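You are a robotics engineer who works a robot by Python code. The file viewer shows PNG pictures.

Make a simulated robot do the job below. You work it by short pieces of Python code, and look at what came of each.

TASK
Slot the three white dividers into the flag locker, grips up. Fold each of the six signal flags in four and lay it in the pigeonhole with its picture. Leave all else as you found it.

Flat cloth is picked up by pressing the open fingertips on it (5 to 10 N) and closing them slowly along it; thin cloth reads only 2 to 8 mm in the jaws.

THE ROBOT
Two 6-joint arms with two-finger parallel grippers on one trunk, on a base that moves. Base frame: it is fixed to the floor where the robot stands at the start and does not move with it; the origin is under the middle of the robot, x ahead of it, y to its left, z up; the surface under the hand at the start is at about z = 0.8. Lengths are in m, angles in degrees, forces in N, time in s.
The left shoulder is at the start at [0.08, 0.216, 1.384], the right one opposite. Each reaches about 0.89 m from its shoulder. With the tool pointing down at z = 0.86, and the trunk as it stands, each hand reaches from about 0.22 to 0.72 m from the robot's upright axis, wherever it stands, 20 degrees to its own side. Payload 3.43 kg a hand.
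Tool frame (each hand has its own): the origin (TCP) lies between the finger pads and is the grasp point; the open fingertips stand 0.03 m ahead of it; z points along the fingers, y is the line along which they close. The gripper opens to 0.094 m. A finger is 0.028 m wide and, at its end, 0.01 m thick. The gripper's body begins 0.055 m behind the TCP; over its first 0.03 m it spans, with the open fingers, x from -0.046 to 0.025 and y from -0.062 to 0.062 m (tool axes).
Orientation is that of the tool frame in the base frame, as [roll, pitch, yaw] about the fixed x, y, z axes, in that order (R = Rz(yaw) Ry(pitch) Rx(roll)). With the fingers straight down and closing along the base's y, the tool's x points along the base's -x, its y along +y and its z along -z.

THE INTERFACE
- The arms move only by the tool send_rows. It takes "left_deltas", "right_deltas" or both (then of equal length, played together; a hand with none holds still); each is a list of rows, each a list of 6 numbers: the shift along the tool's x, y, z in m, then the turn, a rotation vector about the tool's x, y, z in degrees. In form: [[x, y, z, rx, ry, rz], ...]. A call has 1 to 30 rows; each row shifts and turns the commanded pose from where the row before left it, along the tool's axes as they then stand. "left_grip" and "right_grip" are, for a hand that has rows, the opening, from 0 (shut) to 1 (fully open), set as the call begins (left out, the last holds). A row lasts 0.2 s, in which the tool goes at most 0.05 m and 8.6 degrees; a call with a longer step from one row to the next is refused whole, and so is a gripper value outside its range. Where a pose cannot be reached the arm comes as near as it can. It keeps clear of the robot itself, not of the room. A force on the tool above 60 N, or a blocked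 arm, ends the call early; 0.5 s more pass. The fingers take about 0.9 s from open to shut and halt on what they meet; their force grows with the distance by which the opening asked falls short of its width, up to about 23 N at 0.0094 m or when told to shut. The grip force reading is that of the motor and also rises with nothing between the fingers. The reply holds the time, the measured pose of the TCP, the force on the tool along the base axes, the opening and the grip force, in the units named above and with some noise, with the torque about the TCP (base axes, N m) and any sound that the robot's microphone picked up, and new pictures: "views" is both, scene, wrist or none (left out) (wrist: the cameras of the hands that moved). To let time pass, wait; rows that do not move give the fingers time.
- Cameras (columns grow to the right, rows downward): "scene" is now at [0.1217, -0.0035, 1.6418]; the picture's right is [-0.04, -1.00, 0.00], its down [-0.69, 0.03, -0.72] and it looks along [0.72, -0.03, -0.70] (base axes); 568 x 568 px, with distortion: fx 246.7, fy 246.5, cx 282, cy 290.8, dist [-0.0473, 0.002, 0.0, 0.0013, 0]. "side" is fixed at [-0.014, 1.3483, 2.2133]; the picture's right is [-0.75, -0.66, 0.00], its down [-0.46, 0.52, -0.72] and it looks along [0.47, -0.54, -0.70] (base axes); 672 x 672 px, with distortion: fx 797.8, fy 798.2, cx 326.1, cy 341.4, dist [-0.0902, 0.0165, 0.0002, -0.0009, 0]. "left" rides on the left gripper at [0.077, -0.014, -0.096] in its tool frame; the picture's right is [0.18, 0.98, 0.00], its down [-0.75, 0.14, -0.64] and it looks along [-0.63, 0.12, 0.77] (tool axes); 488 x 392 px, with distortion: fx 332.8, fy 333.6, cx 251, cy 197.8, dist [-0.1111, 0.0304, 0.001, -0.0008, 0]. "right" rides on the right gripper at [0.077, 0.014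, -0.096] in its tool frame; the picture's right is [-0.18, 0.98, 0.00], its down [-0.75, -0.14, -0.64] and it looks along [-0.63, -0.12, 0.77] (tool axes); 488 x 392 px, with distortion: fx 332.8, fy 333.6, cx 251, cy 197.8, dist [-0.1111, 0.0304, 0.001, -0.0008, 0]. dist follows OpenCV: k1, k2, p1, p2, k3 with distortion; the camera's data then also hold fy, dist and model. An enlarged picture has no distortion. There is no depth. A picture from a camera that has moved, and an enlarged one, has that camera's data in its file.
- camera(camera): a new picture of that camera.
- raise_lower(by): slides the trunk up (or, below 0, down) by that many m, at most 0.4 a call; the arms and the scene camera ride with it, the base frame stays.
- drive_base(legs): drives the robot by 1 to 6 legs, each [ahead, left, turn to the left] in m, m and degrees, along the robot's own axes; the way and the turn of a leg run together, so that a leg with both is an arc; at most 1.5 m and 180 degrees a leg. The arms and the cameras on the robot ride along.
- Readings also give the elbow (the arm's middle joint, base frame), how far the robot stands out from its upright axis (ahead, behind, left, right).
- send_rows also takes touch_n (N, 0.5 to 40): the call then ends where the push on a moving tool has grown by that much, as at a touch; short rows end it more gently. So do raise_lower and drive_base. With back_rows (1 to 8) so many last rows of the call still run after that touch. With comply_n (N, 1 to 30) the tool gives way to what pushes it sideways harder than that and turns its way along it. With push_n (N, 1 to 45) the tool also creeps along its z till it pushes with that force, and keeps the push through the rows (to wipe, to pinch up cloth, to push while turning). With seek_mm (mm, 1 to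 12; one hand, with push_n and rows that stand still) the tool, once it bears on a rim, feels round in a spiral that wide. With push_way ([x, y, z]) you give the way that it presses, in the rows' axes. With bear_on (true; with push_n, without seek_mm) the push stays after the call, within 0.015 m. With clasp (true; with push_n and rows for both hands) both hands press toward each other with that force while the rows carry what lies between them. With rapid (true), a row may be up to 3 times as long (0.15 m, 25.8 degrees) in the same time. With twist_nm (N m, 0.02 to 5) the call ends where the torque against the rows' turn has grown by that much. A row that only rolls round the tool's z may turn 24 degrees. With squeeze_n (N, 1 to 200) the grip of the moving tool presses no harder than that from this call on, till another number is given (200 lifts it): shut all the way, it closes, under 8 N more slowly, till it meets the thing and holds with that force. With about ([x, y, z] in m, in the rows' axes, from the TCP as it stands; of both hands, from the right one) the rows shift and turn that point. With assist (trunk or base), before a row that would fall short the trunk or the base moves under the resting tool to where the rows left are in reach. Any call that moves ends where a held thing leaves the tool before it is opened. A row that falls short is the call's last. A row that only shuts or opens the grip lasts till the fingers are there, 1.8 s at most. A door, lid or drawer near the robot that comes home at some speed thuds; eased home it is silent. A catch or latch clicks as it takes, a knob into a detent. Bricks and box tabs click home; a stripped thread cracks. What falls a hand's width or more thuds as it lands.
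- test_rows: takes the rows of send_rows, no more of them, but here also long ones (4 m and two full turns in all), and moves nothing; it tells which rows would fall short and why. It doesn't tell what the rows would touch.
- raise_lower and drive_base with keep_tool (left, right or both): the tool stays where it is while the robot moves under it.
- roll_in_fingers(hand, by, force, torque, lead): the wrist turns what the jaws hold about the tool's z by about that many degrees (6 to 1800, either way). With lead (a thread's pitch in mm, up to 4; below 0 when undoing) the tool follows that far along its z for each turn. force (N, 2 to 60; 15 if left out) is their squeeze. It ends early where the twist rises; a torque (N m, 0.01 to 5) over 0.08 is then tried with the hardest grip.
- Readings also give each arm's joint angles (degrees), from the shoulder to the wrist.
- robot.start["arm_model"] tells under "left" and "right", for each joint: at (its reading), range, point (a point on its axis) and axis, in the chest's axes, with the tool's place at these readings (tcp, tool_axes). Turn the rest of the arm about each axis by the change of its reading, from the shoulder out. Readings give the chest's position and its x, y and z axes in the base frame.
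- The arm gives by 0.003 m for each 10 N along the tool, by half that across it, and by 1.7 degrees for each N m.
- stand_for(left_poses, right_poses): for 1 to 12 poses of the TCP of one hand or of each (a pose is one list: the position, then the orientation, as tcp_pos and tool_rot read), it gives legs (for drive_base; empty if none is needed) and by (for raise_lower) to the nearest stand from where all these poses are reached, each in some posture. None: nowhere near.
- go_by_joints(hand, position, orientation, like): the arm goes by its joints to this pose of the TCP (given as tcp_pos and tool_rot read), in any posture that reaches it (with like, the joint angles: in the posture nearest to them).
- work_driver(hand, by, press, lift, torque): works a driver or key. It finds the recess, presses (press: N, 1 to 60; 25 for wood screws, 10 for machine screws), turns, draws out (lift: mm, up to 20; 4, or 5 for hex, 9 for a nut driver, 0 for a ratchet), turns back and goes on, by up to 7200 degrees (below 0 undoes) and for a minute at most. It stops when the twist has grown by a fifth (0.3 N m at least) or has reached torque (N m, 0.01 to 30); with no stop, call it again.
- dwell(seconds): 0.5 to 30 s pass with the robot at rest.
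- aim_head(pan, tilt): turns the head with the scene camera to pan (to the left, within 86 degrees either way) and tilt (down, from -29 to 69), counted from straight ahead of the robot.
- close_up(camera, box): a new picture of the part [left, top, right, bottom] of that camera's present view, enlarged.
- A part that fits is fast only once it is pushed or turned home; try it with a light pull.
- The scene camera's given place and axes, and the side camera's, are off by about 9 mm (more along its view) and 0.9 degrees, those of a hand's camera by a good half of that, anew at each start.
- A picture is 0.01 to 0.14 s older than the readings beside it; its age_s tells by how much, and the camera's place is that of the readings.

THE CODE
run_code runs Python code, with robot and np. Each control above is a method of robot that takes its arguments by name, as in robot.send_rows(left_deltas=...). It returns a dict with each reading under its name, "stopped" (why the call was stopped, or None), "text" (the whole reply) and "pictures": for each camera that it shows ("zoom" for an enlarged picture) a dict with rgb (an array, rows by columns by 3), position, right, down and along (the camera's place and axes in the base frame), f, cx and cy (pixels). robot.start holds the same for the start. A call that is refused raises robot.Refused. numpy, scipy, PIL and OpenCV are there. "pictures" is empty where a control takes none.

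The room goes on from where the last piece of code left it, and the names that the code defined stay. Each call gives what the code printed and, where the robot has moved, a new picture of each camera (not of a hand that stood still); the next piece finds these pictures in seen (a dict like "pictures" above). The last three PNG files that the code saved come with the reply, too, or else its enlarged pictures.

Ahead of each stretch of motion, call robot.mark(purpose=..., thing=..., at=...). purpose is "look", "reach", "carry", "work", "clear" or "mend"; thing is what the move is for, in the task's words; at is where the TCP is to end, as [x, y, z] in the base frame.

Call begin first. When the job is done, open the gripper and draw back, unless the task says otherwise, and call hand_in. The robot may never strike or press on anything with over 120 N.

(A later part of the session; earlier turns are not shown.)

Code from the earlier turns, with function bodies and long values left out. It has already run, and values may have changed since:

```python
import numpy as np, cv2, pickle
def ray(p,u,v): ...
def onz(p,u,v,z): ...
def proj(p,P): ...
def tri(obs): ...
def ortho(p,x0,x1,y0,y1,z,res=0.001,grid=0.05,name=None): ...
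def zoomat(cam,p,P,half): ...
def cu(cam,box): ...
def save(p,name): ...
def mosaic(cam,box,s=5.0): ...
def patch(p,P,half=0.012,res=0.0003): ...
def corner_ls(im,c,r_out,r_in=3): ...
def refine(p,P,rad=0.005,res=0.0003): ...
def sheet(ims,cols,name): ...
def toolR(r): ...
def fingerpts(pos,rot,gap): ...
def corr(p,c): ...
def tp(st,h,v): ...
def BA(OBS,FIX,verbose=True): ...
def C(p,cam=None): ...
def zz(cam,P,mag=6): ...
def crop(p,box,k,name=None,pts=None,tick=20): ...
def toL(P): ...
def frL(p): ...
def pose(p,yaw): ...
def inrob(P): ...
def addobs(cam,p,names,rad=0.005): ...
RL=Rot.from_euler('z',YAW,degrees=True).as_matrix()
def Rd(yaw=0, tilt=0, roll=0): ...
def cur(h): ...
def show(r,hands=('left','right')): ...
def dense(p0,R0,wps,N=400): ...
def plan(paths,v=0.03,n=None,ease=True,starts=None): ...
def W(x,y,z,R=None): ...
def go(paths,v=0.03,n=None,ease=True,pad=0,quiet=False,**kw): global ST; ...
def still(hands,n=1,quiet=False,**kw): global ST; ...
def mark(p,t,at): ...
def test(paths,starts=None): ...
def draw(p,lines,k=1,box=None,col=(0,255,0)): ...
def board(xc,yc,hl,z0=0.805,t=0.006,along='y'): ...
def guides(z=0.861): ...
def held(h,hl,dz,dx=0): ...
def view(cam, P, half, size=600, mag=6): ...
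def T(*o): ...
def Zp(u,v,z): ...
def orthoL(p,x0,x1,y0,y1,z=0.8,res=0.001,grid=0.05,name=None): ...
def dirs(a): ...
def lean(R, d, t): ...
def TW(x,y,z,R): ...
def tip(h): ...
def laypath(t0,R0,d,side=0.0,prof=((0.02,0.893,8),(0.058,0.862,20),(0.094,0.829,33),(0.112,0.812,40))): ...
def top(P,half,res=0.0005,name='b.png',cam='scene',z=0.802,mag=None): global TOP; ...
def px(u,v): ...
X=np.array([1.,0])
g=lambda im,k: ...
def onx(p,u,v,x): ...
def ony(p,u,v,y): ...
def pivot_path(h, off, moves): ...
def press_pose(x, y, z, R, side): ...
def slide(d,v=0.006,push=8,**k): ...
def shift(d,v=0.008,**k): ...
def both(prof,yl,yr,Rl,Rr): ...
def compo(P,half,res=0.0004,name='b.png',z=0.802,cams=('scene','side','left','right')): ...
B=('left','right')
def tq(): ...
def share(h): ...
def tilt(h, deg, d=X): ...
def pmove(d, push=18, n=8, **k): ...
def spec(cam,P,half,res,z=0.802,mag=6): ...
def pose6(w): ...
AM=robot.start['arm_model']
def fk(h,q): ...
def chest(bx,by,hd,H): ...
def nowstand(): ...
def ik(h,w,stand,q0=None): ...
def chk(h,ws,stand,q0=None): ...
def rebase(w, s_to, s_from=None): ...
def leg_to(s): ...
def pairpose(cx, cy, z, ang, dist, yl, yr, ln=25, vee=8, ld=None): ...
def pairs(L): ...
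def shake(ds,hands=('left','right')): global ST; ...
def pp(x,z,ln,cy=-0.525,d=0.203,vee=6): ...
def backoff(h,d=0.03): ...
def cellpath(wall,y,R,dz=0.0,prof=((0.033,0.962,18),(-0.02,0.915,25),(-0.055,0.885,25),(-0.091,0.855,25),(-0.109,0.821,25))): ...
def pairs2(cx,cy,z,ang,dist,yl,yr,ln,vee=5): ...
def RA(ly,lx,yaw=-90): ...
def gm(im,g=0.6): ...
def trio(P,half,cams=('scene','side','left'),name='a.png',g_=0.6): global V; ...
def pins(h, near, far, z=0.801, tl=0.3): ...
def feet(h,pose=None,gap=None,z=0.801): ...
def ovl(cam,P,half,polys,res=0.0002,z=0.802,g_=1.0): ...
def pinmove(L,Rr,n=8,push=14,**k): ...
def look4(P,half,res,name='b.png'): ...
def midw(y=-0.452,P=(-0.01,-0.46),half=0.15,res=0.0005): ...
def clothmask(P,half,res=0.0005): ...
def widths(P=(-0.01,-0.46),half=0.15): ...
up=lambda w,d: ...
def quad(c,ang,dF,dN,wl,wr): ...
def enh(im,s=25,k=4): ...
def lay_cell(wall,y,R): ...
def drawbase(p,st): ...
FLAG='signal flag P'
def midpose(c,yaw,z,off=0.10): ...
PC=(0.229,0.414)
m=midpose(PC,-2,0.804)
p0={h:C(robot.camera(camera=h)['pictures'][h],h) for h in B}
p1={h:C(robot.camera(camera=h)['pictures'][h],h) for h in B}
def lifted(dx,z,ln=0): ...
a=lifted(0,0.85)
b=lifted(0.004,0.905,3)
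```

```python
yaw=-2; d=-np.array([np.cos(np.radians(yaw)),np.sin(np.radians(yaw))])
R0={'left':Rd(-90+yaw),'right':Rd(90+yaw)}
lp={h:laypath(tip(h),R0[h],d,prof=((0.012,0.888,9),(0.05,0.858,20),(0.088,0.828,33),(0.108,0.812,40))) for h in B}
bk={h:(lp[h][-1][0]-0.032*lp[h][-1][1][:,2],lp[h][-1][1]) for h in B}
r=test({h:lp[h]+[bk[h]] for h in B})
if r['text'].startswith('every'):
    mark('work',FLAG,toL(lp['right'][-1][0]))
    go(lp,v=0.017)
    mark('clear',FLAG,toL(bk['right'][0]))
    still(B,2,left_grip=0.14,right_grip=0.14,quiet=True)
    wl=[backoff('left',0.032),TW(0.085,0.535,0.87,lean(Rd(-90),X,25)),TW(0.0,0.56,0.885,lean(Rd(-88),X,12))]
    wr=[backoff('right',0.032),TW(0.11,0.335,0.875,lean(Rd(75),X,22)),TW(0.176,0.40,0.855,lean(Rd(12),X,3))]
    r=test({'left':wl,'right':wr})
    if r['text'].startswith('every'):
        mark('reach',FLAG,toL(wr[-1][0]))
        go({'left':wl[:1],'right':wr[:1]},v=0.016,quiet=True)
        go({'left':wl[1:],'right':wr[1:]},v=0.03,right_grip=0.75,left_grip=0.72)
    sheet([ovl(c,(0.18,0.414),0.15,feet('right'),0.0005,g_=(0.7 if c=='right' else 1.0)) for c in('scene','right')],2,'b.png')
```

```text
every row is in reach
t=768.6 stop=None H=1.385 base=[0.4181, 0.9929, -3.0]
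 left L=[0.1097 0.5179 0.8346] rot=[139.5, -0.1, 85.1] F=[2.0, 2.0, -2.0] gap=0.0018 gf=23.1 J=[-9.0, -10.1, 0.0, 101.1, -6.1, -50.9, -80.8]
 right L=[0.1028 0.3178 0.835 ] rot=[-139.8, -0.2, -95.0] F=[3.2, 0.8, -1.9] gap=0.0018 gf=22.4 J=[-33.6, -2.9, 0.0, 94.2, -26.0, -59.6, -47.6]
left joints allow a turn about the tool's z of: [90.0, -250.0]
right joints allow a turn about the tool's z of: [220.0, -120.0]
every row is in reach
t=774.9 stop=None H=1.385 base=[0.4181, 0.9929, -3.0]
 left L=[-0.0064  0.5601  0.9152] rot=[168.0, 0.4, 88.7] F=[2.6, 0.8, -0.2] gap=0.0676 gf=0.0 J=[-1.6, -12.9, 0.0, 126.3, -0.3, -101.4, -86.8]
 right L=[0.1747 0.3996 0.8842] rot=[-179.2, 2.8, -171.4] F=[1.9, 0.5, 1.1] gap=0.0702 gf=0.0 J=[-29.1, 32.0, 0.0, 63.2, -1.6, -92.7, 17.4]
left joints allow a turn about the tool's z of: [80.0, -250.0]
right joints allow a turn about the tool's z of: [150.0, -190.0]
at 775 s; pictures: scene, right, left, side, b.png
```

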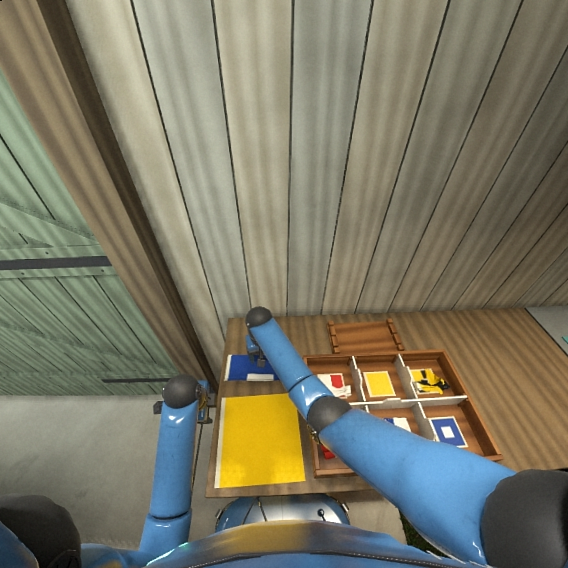

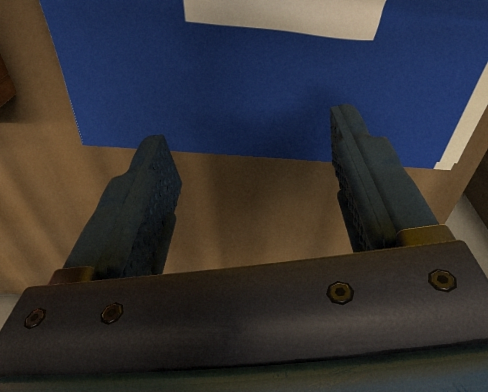

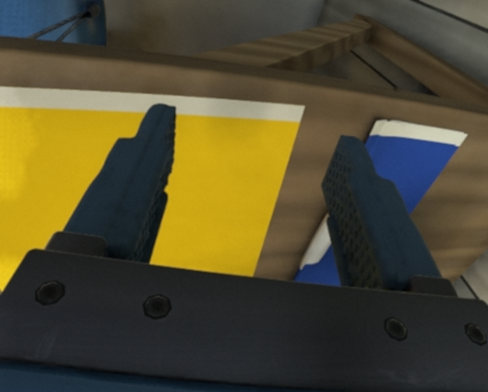

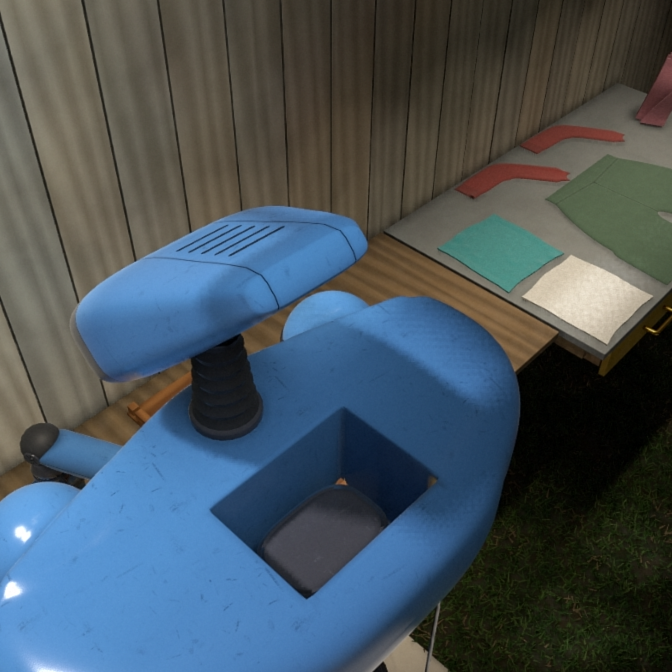

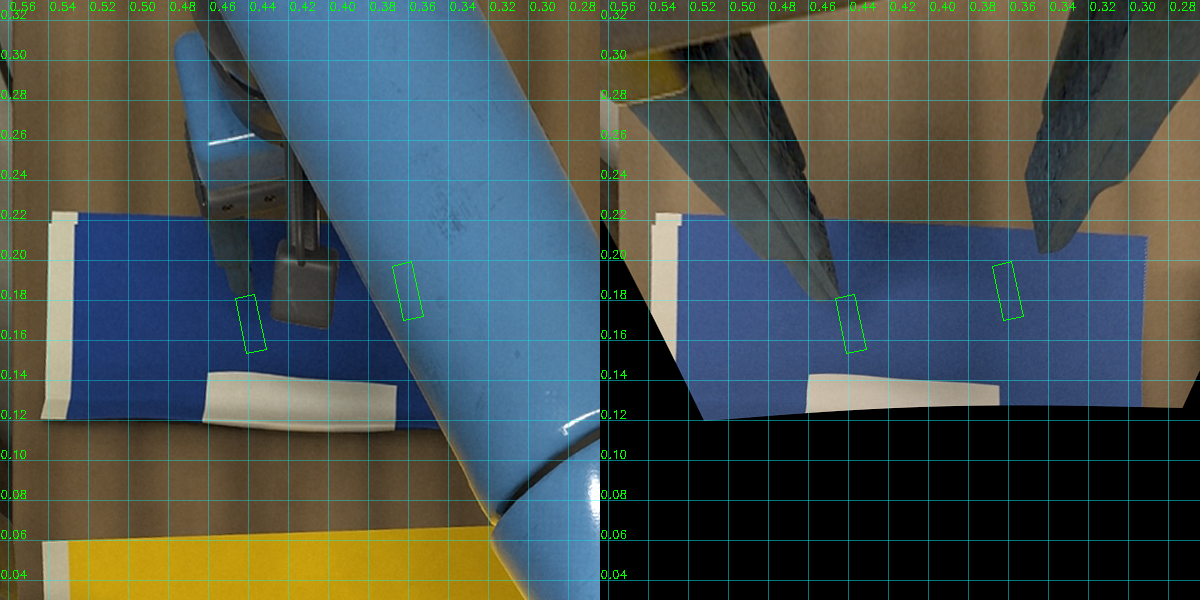

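```python
R4=lean(Rd(-2.3),-X,0.3); c2=(0.166,0.4165)
mark('reach',FLAG,[c2[0],c2[1],0.831])
go({'right':[TW(c2[0]+0.002,c2[1]-0.003,0.825,Rd(0)),TW(*c2,0.8045,R4)]},v=0.012,quiet=True)
still(('right',),4,push_n=8); share('right')
mark('work',FLAG,[c2[0],c2[1],0.831])
still(('right',),3,push_n=8,right_grip=0.55,squeeze_n=7.5)
pr=robot.camera(camera='right')['pictures']['right']; z2=view('left',frL([0.166,0.4165,0.81]),0.08,600,mag=2)
sheet([gm(cv2.resize(pr['rgb'],(747,600),interpolation=cv2.INTER_CUBIC),0.6),np.pad(gm(view('scene',frL([0.166,0.4165,0.81]),0.14,600)['rgb'],0.6),((0,0),(0,147),(0,0)))],2,'a.png')
```

```text
t=778.0 stop=None H=1.385 base=[0.4181, 0.9929, -3.0]
 right L=[0.1663 0.4167 0.8312] rot=[180.0, -0.1, 174.7] F=[1.0, -0.1, 8.1] gap=0.0702 gf=0.1 J=[-30.4, 36.3, 0.0, 46.0, 0.1, -82.4, 32.6]
left_mean force: [2.71, 0.75, -0.48]
right_mean force: [2.11, 0.25, 5.21]
right joints allow a turn about the tool's z of: [140.0, -200.0]
right F [ 1.  -0.1  8.1] M [-0.27  0.41 -0.14] centre of load x -0.0543 y -0.0330  half span 0.0401
t=780.3 stop=None H=1.385 base=[0.4181, 0.9928, -3.0]
 right L=[0.1667 0.4174 0.8311] rot=[180.0, 0.1, 174.7] F=[1.7, -0.5, 9.5] gap=0.0512 gf=0.3 J=[-30.5, 36.4, 0.0, 45.8, 0.0, -82.2, 32.8]
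left_mean force: [2.71, 0.65, -0.87]
right_mean force: [1.93, 0.16, 7.94]
right joints allow a turn about the tool's z of: [140.0, -200.0]
at 780 s; pictures: scene, right, side, a.png
```

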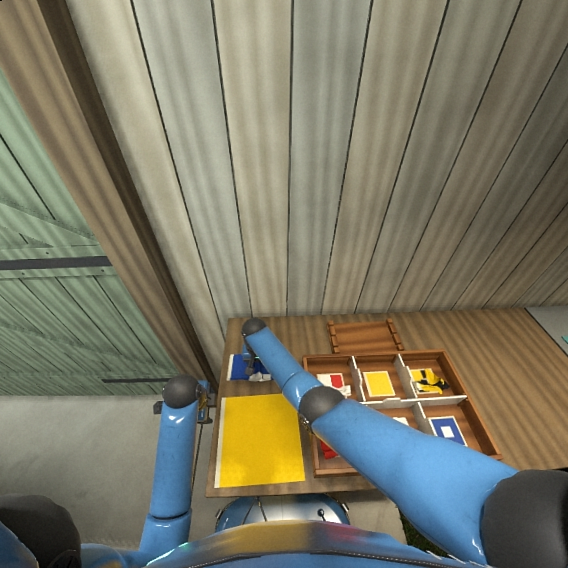

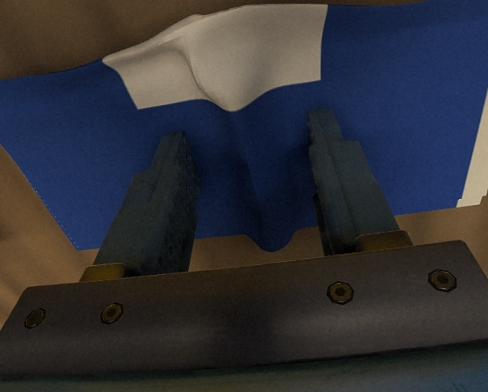

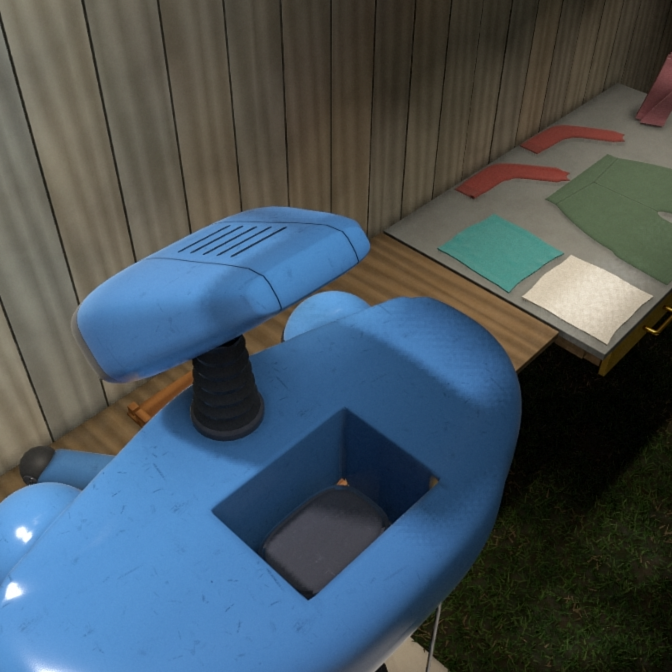

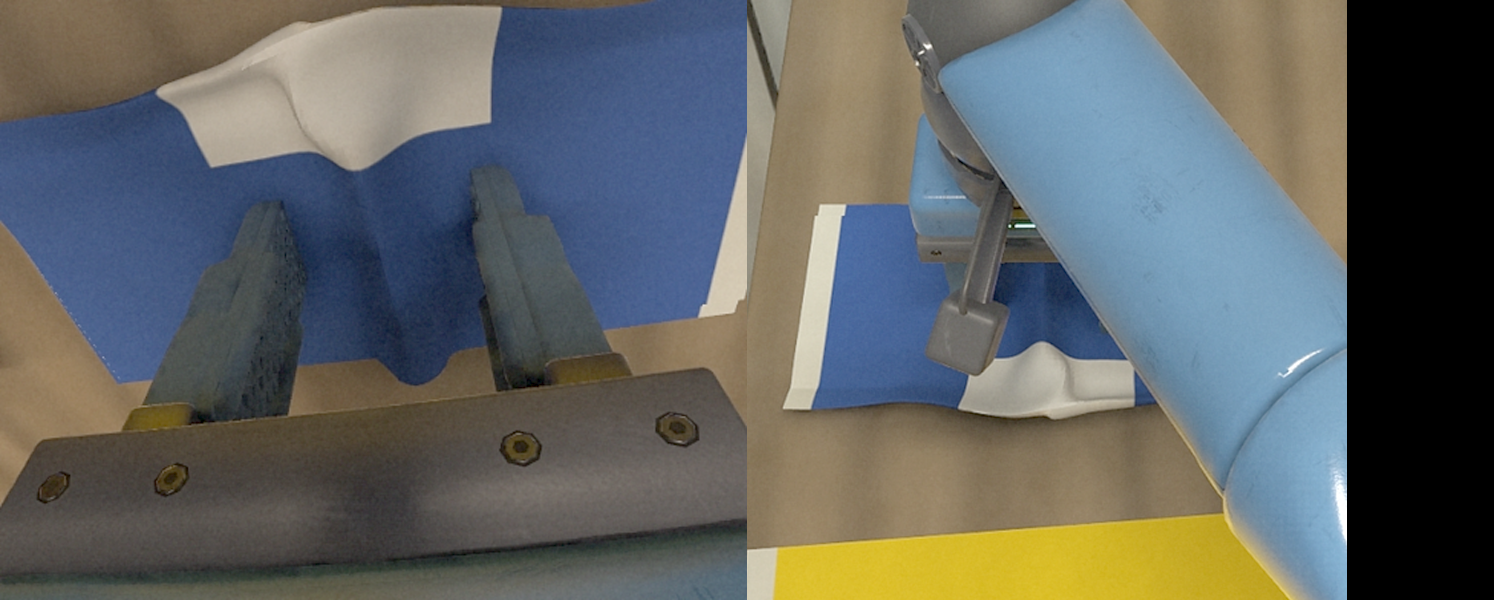

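```python
still(('right',),7,push_n=8,right_grip=0,squeeze_n=7.5)
mark('carry',FLAG,[c2[0],c2[1],0.98])
go({'right':[(cur('right')[0]+[0,0,0.035],None)]},v=0.014,squeeze_n=20,quiet=True)
ST=robot.raise_lower(by=0.11); show(ST)
Rc=Rd(-90); yc=-0.1675
cl=lay_cell(-0.003,yc,Rc)
way=[TW(0.155,0.30,0.99,lean(Rd(-20),X,5)),TW(0.115,0.05,1.0,lean(Rd(-60),X,12)),TW(0.075,-0.14,0.99,lean(Rd(-88),X,15))]
r=test({'right':way+cl}); chk('right',way+[cl[0],cl[3],cl[-1]],nowstand())
pr=robot.camera(camera='right')['pictures']['right']
sheet([gm(cv2.resize(pr['rgb'],(747,600),interpolation=cv2.INTER_CUBIC),0.6),np.pad(gm(view('scene',frL([0.166,0.4165,0.90]),0.12,600)['rgb'],0.6),((0,0),(0,147),(0,0)))],2,'a.png')
```

```text
t=785.5 stop=None H=1.385 base=[0.4181, 0.9929, -3.0]
 right L=[0.1671 0.4173 0.8312] rot=[179.7, -0.2, 174.5] F=[0.0, -0.9, 6.6] gap=0.0024 gf=11.5 J=[-30.3, 36.4, 0.0, 46.0, 0.4, -82.4, 32.7]
left_mean force: [2.37, -0.29, -1.5]
right_mean force: [0.09, -1.07, 8.12]
right joints allow a turn about the tool's z of: [140.0, -200.0]
t=788.8 stop=None H=1.495 base=[0.4181, 0.9929, -3.0]
 left L=[-0.0057  0.5595  1.0242] rot=[168.0, 0.4, 88.6] F=[1.0, 0.7, -1.9] gap=0.0676 gf=0.0 J=[-1.7, -12.7, 0.0, 126.1, -0.3, -101.4, -86.7]
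 right L=[0.1667 0.4165 0.9722] rot=[179.7, -0.2, 174.5] F=[0.2, 0.1, -0.3] gap=0.0022 gf=23.0 J=[-30.3, 34.5, 0.0, 55.0, 0.3, -89.5, 32.7]
every row is in reach
right [0.152 0.3   1.02 ] J [ -20.   20.   87.   -2. -102.   40.] err 0.000 0.0 elbow [-0.16  0.19  1.17]
right [0.109 0.05  1.029] J [  13.    7.  106.    3. -101.   48.] err 0.000 0.0 elbow [-0.23  0.12  1.14]
right [ 0.067 -0.14   1.019] J [ 41.  12.  97.  10. -97.  50.] err 0.000 0.0 elbow [-0.22  0.06  1.15]
right [ 0.052 -0.167  0.986] J [ 45.  13.  90.  10. -92.  47.] err 0.000 0.0 elbow [-0.23  0.06  1.15]
right [-0.071 -0.167  0.92 ] J [ 63.  -3.  95.  22. -81.  25.] err 0.000 0.0 elbow [-0.3   0.12  1.13]
right [-0.126 -0.167  0.849] J [ 73.  -4.  82.  27. -72.  10.] err 0.000 0.0 elbow [-0.31  0.12  1.13]
at 789 s; pictures: scene, right, left, side, a.png
```

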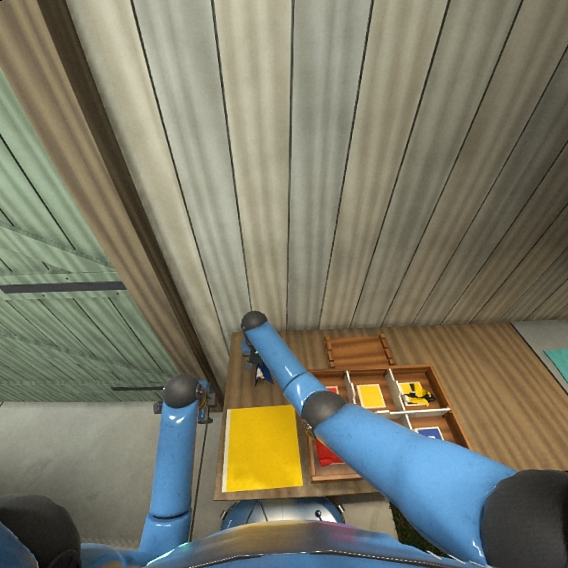

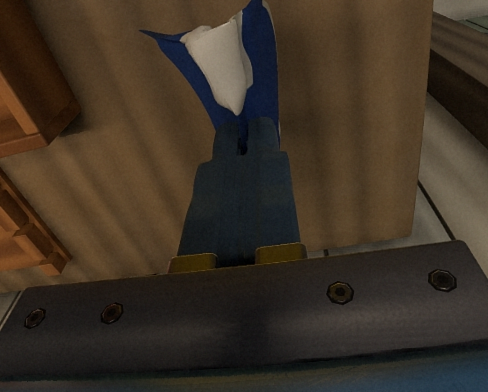

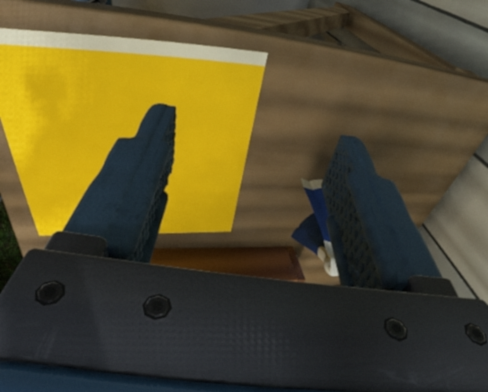

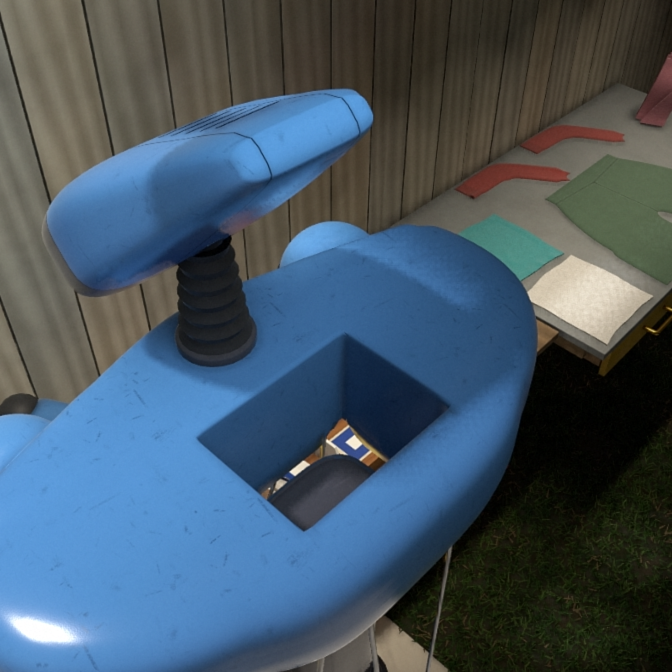

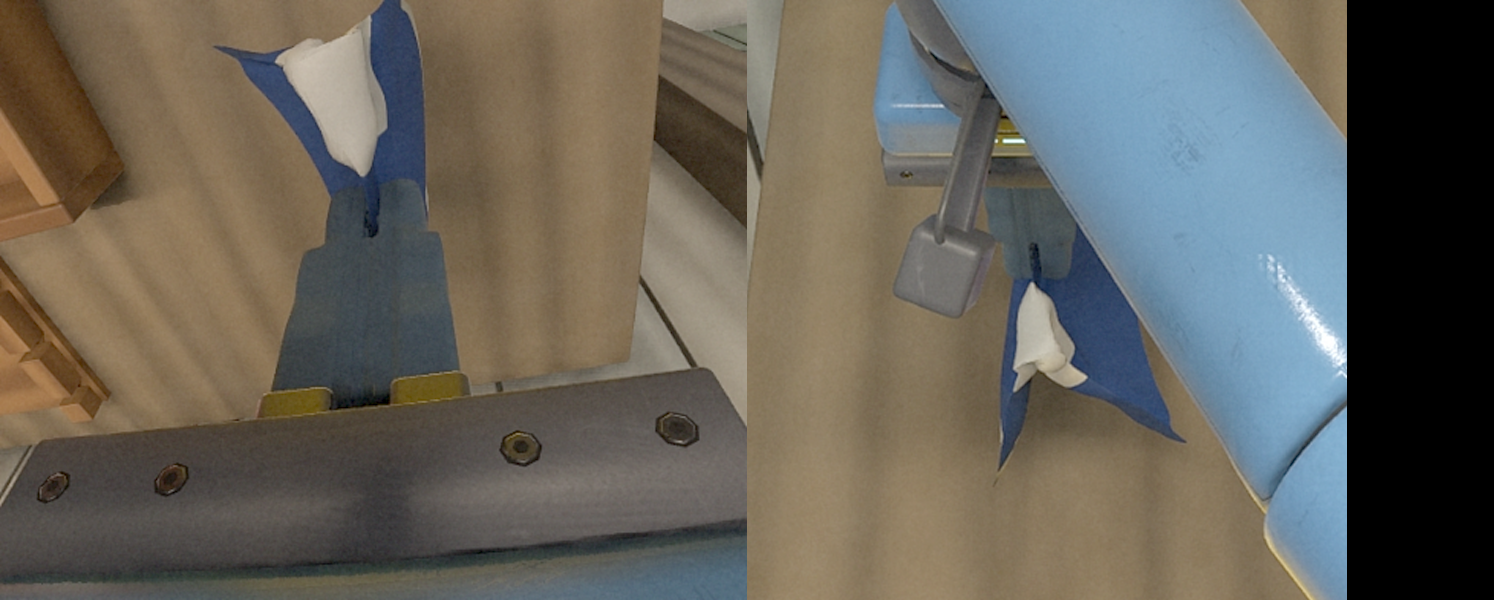

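```python
print(AM['right']['range'])
prof=((0.063,0.957,15),(0.023,0.932,21),(-0.02,0.916,25),(-0.055,0.893,25),(-0.089,0.868,25),(-0.105,0.842,26),(-0.109,0.822,27))
cl=[TW(-0.003+s,yc,z,lean(Rd(yw),X,t)) for (s,z,t),yw in zip(prof,(87,86,85,84,83,82,82))]
way=[TW(0.155,0.30,0.99,lean(Rd(20),X,5)),TW(0.115,0.05,1.0,lean(Rd(60),X,12)),TW(0.075,-0.14,0.99,lean(Rd(85),X,15))]
bk=(cl[-1][0]-0.03*cl[-1][1][:,2],cl[-1][1])
r=test({'right':way+cl+[bk,(bk[0]+[0,0,0.04],bk[1])]}); chk('right',way+[cl[0],cl[3],cl[-1],bk],nowstand())
```

```text
[[-107.0, 107.0], [-66.0, 124.0], [0.0, 0.0], [2.0, 147.0], [-164.0, 164.0], [-115.0, 115.0], [-172.0, 172.0]]
every row is in reach
right [0.152 0.3   1.02 ] J [ -20.   20.   87.   -2. -102.   -0.] err 0.000 0.0 elbow [-0.16  0.19  1.17]
right [0.109 0.05  1.029] J [  13.    7.  106.    3. -101.  -72.] err 0.000 0.0 elbow [-0.23  0.12  1.14]
right [ 0.067 -0.14   1.019] J [  41.   12.   97.   10.  -97. -123.] err 0.000 0.0 elbow [-0.22  0.06  1.15]
right [ 0.052 -0.167  0.986] J [  45.   13.   90.   10.  -92. -130.] err 0.000 0.0 elbow [-0.23  0.06  1.15]
right [-0.071 -0.167  0.92 ] J [  63.   -3.   95.   22.  -81. -149.] err 0.000 0.0 elbow [-0.3   0.12  1.13]
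right [-0.126 -0.167  0.849] J [  73.   -4.   82.   27.  -72. -162.] err 0.000 0.0 elbow [-0.31  0.12  1.13]
right [-0.139 -0.168  0.875] J [  76.   -6.   89.   27.  -78. -162.] err 0.000 0.0 elbow [-0.31  0.13  1.13]
at 789 s; pictures: scene, side
```

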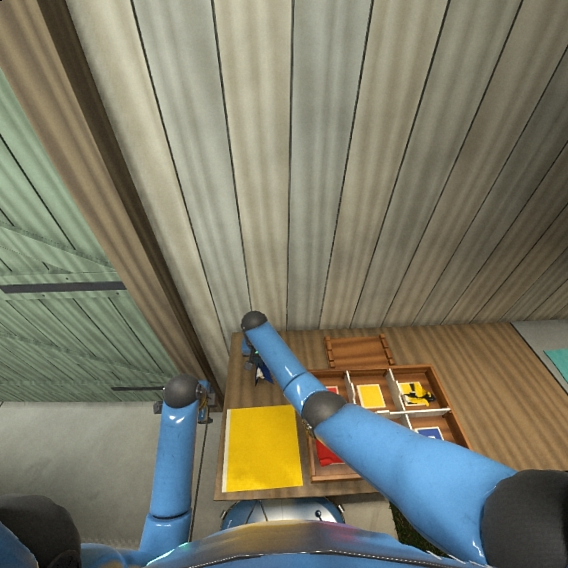

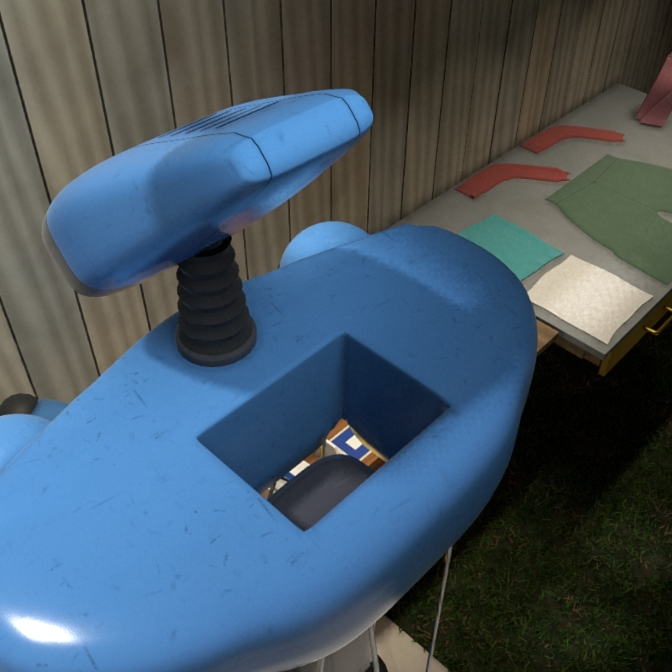

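```python
cl=[TW(-0.003+s,yc,z,lean(Rd(yw),X,t)) for (s,z,t),yw in zip(prof,(88,88,88,87,87,86,86))]
mark('carry',FLAG,toL(cl[-1][0]))
go({'right':way+cl[:2]},v=0.03)
pr=robot.camera(camera='right')['pictures']['right']
sheet([gm(cv2.resize(pr['rgb'],(747,600),interpolation=cv2.INTER_CUBIC),0.6),np.pad(gm(view('scene',frL([0.0,-0.1675,0.87]),0.15,600)['rgb'],0.6),((0,0),(0,147),(0,0)))],2,'a.png')
```

```text
t=794.5 stop=None H=1.495 base=[0.4181, 0.9929, -3.0]
 right L=[ 0.0106 -0.1683  0.9621] rot=[-159.0, 0.4, -94.9] F=[1.5, -0.3, 0.2] gap=0.0022 gf=23.4 J=[51.0, 5.5, 0.0, 94.1, 16.1, -85.9, -138.2]
right joints allow a turn about the tool's z of: [310.0, -30.0]
at 795 s; pictures: scene, right, side, a.png
```

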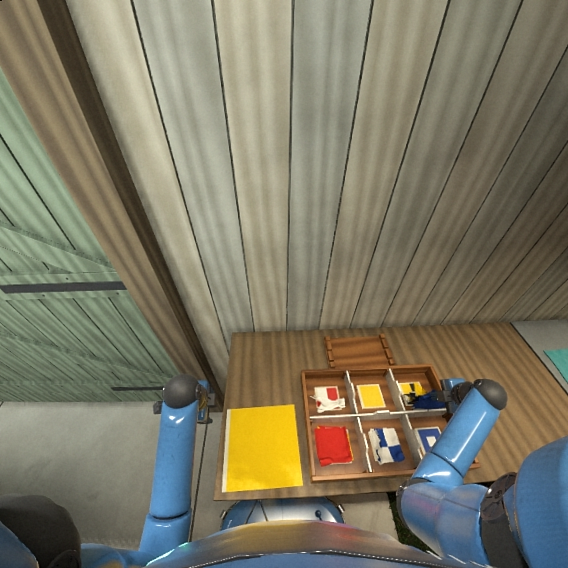

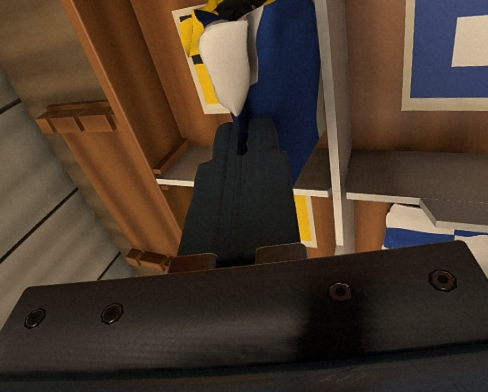

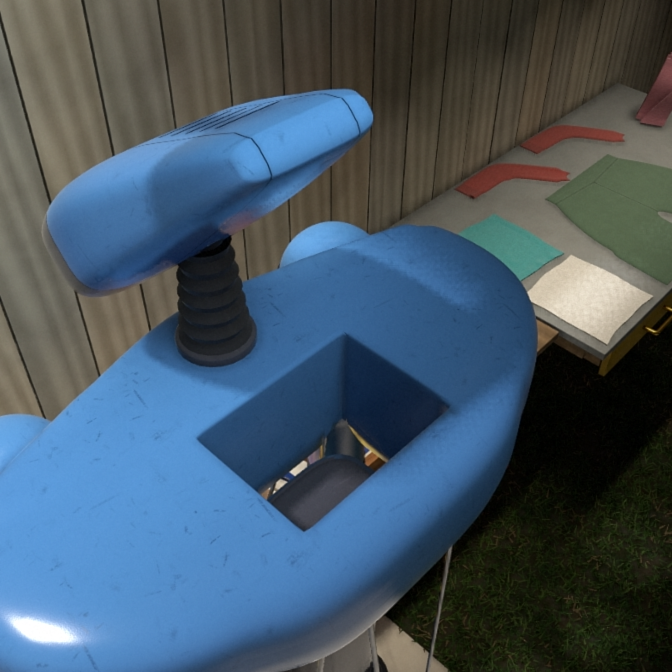

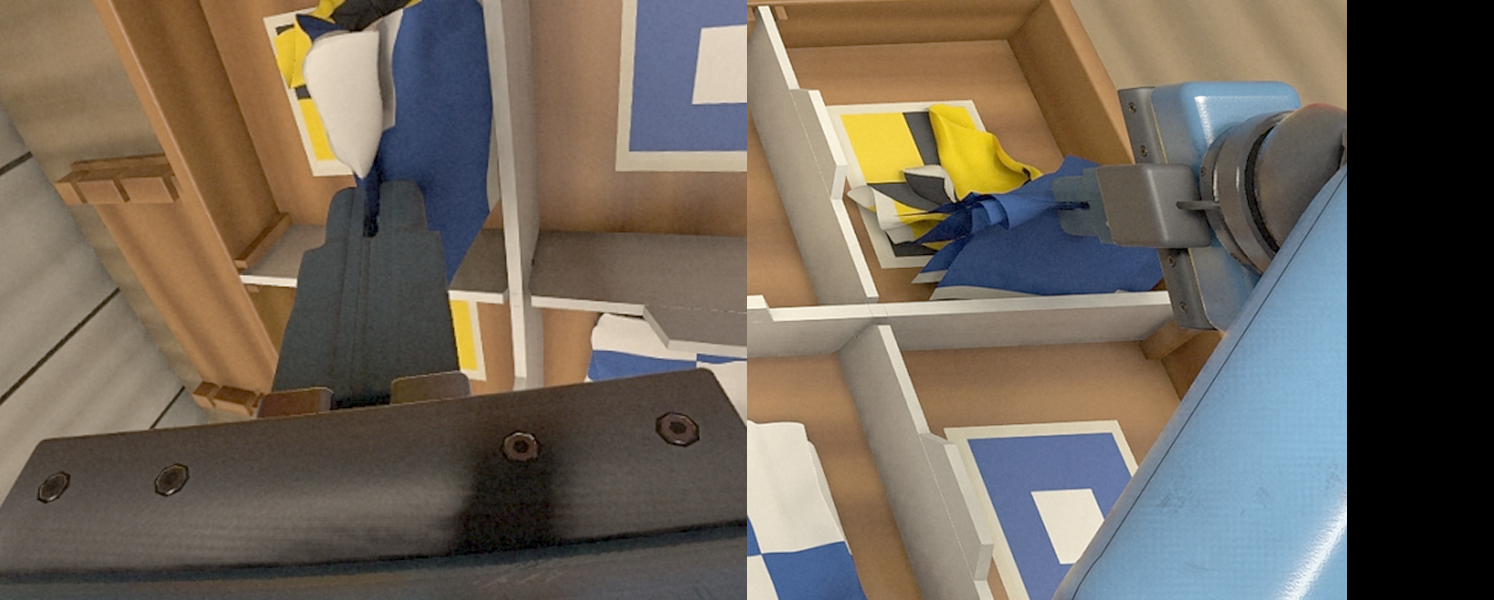

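```python
go({'right':cl[2:]},v=0.015)
pr0=robot.camera(camera='right')['pictures']['right']
mark('clear',FLAG,[-0.14,-0.1675,0.92])
still(('right',),2,right_grip=0.15,quiet=True)
b=backoff('right',0.03)
mq=midpose((-0.0605,0.414),2,0.935)
wr=[b,(b[0]+RL@np.array([0.005,0.0,0.045]),lean(Rd(86),X,22)),TW(-0.05,-0.05,0.935,lean(Rd(88),X,14))]
r=test({'right':wr+[TW(-0.02,0.15,0.94,lean(Rd(90),X,8)),mq['right']]})
go({'right':wr},v=0.022)
z2=view('scene',frL([-0.0845,-0.1675,0.815]),0.11,600)
sheet([gm(cv2.resize(pr0['rgb'],(747,600),interpolation=cv2.INTER_CUBIC),0.6),np.pad(gm(z2['rgb'],0.6),((0,0),(0,147),(0,0)))],2,'a.png')
```

```text
t=798.6 stop=None H=1.495 base=[0.4181, 0.9929, -3.0]
 right L=[-0.1262 -0.167   0.8485] rot=[-153.1, 2.0, -96.6] F=[1.7, 0.9, -0.8] gap=0.0022 gf=23.0 J=[73.4, -3.9, 0.0, 82.4, 27.1, -72.5, -166.2]
right joints allow a turn about the tool's z of: [330.0, 0.0]
every row is in reach
t=802.5 stop=None H=1.495 base=[0.4181, 0.9929, -3.0]
 right L=[-0.0576 -0.0502  0.9644] rot=[-166.0, 0.2, -95.1] F=[2.4, -0.6, -0.3] gap=0.0142 gf=0.1 J=[42.5, -12.8, 0.0, 114.9, 9.2, -91.4, -129.3]
right joints allow a turn about the tool's z of: [300.0, -40.0]
at 802 s; pictures: scene, right, side, a.png
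```

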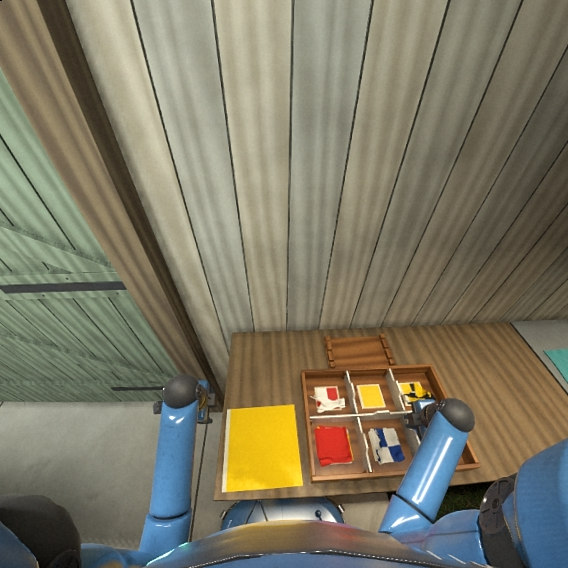

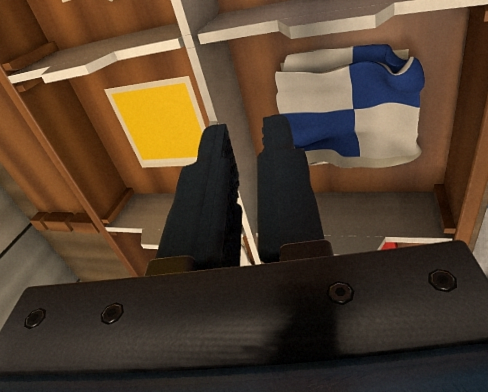

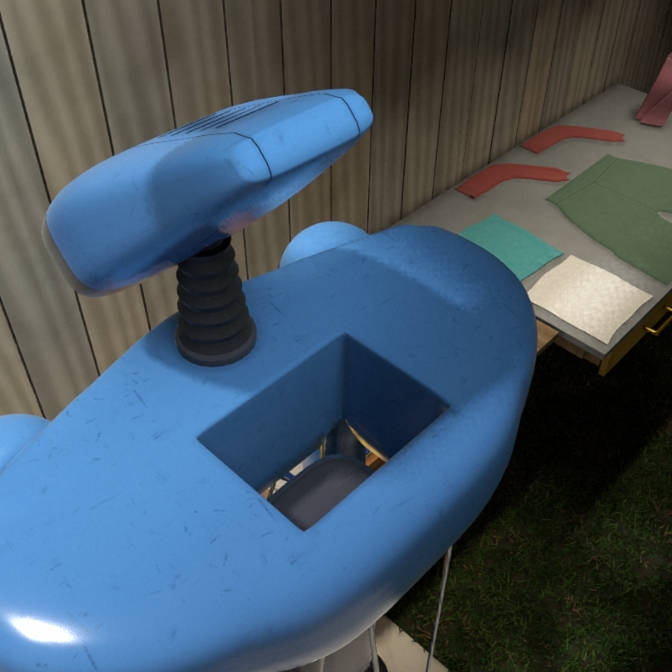

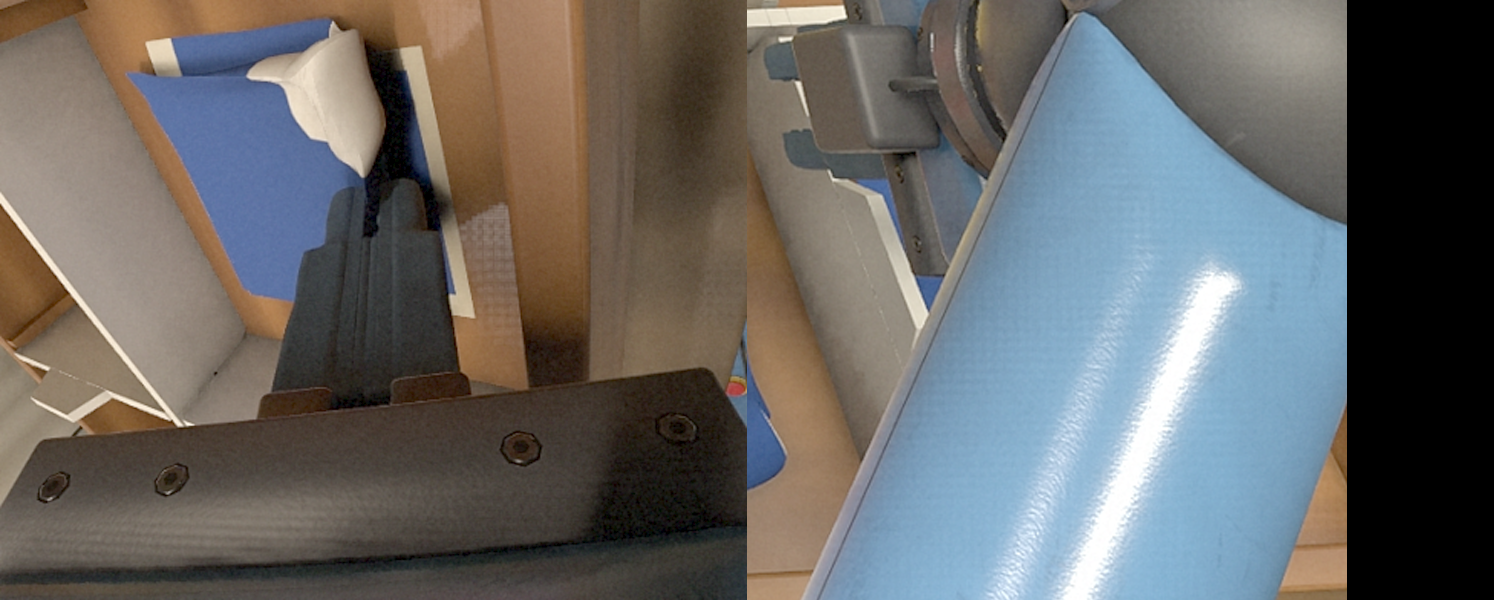

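```python
FLAG='signal flag Q'
QCn=(-0.0605,0.414)
mq=midpose(QCn,2,0.93)
wr=[TW(-0.03,0.14,0.94,lean(Rd(90),X,8)),mq['right']]; wl=[TW(-0.03,0.535,0.965,lean(Rd(-88),X,7)),mq['left']]
r=test({'left':wl,'right':wr})
if r['text'].startswith('every'):
    mark('reach',FLAG,toL(mq['right'][0])-[0,0,0.1])
    go({'left':wl,'right':wr},v=0.035,left_grip=0.72,right_grip=0.72)
    a=gm(view('scene',frL([0.0,-0.1675,0.815]),0.17,700)['rgb'],0.7)
    ST=robot.raise_lower(by=-0.09); show(ST)
    pol=feet('left')+feet('right')
    sheet([ovl(c,QCn,0.15,pol,0.0005,g_=(0.7 if c=='right' else 1.0)) for c in('scene','left','right')],3,'b.png')
    save(a,'a.png')
```

```text
every row is in reach
t=805.3 stop=None H=1.495 base=[0.4181, 0.9929, -3.0]
 left L=[-0.0639  0.5138  0.9607] rot=[-179.6, 0.1, 89.3] F=[1.9, 1.6, -1.9] gap=0.0676 gf=0.0 J=[-12.0, -16.0, 0.0, 117.9, 0.2, -102.4, -75.6]
 right L=[-0.0576  0.3139  0.9615] rot=[179.8, 0.0, -91.1] F=[1.3, 0.7, 1.1] gap=0.0676 gf=0.1 J=[-35.1, -7.0, 0.0, 110.2, 0.1, -103.3, -56.8]
left joints allow a turn about the tool's z of: [90.0, -240.0]
right joints allow a turn about the tool's z of: [230.0, -110.0]
t=806.9 stop=None H=1.405 base=[0.4182, 0.9929, -3.0]
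 left L=[-0.0633  0.514   0.8705] rot=[-179.6, 0.2, 89.3] F=[1.2, 1.3, -2.2] gap=0.0676 gf=0.1 J=[-12.0, -16.0, 0.0, 117.8, 0.2, -102.1, -75.7]
 right L=[-0.0571  0.3142  0.8715] rot=[179.7, 0.1, -91.1] F=[1.3, 0.9, -0.6] gap=0.0676 gf=0.1 J=[-35.0, -7.0, 0.0, 110.0, 0.2, -103.2, -56.9]
at 807 s; pictures: scene, right, left, side, b.png, a.png
```

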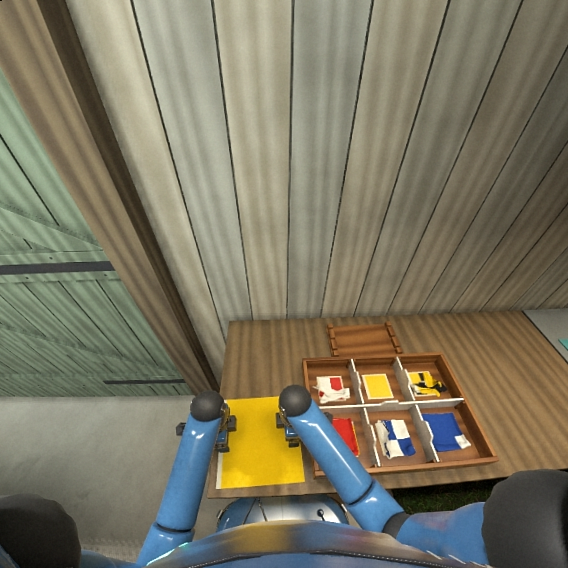

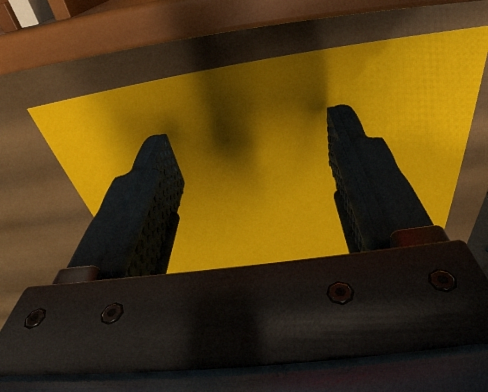

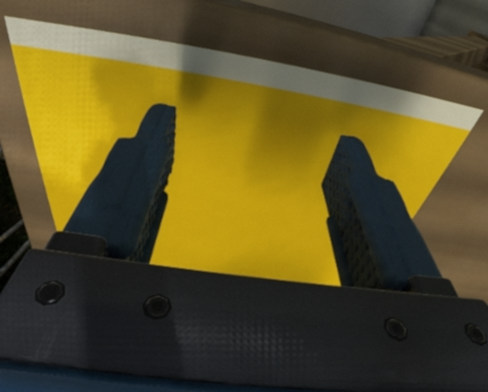

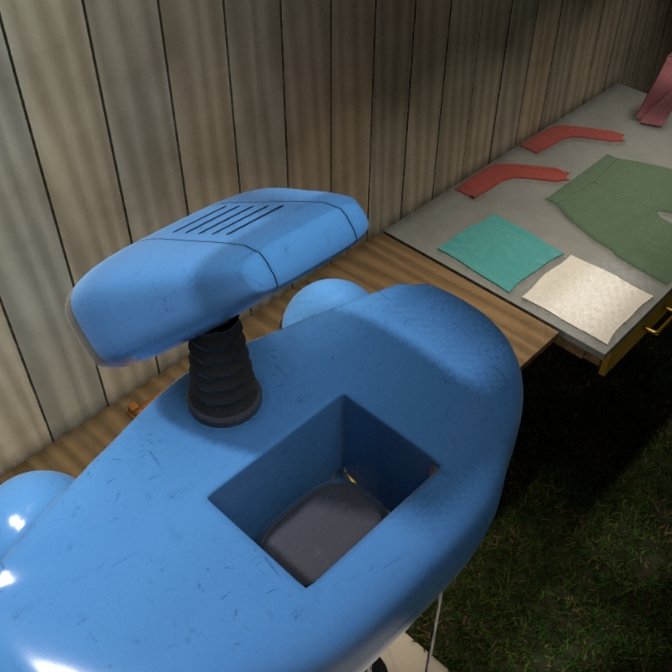

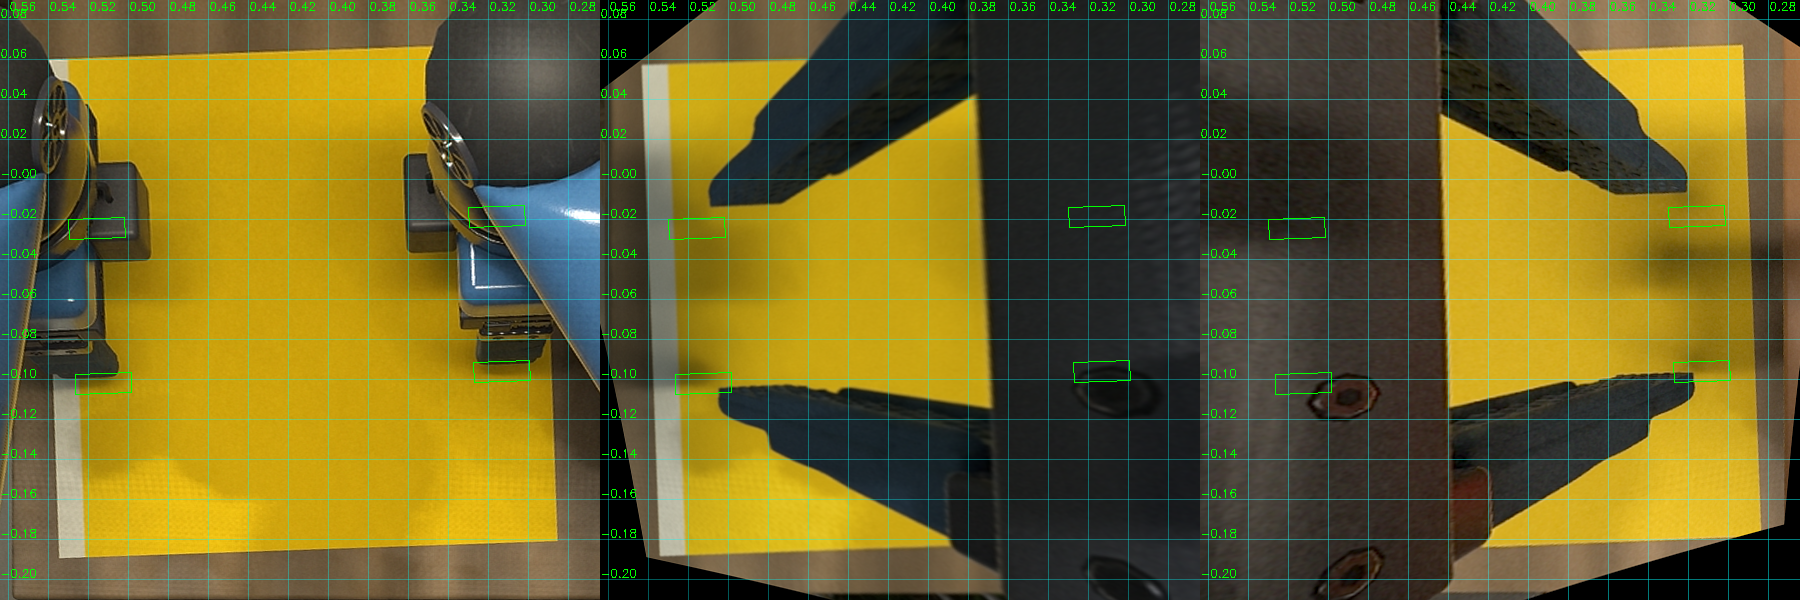

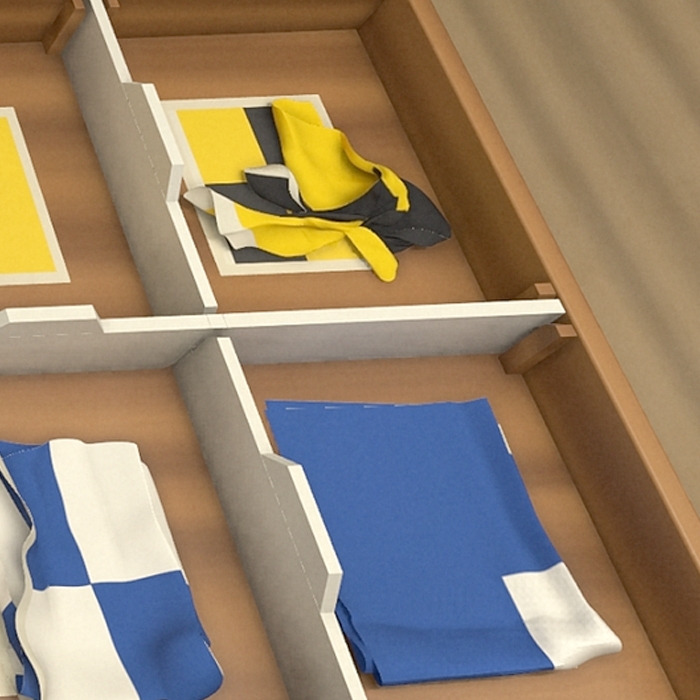

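```python
m=midpose(QCn,2,0.804)
mark('reach',FLAG,toL(m['right'][0]))
go({h:[m[h]] for h in B},v=0.012,quiet=True)
still(B,4,push_n=7); share('left'); share('right')
mark('work',FLAG,toL(m['right'][0]))
still(B,3,push_n=7,left_grip=0.58,right_grip=0.58,squeeze_n=7.5)
sheet([gm(cv2.resize(cu(h,[100,30,400,271])['rgb'],(732,588)),0.9) for h in B],2,'a.png')
```

```text
t=809.3 stop=None H=1.406 base=[0.4181, 0.9929, -3.0]
 left L=[-0.064   0.5134  0.8307] rot=[-179.9, 0.1, 88.8] F=[0.1, 3.6, 6.9] gap=0.0676 gf=0.1 J=[-12.1, -16.3, 0.0, 110.8, 0.1, -94.6, -76.0]
 right L=[-0.0571  0.3139  0.831 ] rot=[179.9, 0.0, -91.1] F=[1.4, 0.1, 6.1] gap=0.0674 gf=0.0 J=[-35.0, -7.3, 0.0, 102.9, 0.1, -95.7, -56.9]
left_mean force: [-0.27, 3.76, 3.51]
right_mean force: [1.39, -0.11, 4.59]
left joints allow a turn about the tool's z of: [90.0, -240.0]
right joints allow a turn about the tool's z of: [230.0, -110.0]
left F [0.1 3.6 6.9] M [-0.37 -0.11  0.  ] centre of load x 0.0155 y -0.0693  half span 0.0388
right F [1.4 0.1 6.1] M [-0.1   0.13 -0.08] centre of load x -0.0282 y -0.0169  half span 0.0387
t=811.3 stop=None H=1.405 base=[0.4181, 0.9928, -3.0]
 left L=[-0.0633  0.5132  0.8307] rot=[-179.9, 0.0, 88.6] F=[0.0, 2.0, 6.5] gap=0.0542 gf=0.6 J=[-12.2, -16.1, 0.0, 110.7, 0.1, -94.7, -76.2]
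 right L=[-0.0574  0.3141  0.831 ] rot=[180.0, 0.1, -91.1] F=[1.0, 0.4, 6.4] gap=0.0542 gf=0.5 J=[-35.1, -7.3, 0.0, 103.0, 0.1, -95.7, -56.8]
left_mean force: [0.27, 1.98, 6.44]
right_mean force: [1.25, 0.36, 7.23]
left joints allow a turn about the tool's z of: [90.0, -240.0]
right joints allow a turn about the tool's z of: [230.0, -110.0]
at 811 s; pictures: scene, right, left, side, a.png
```

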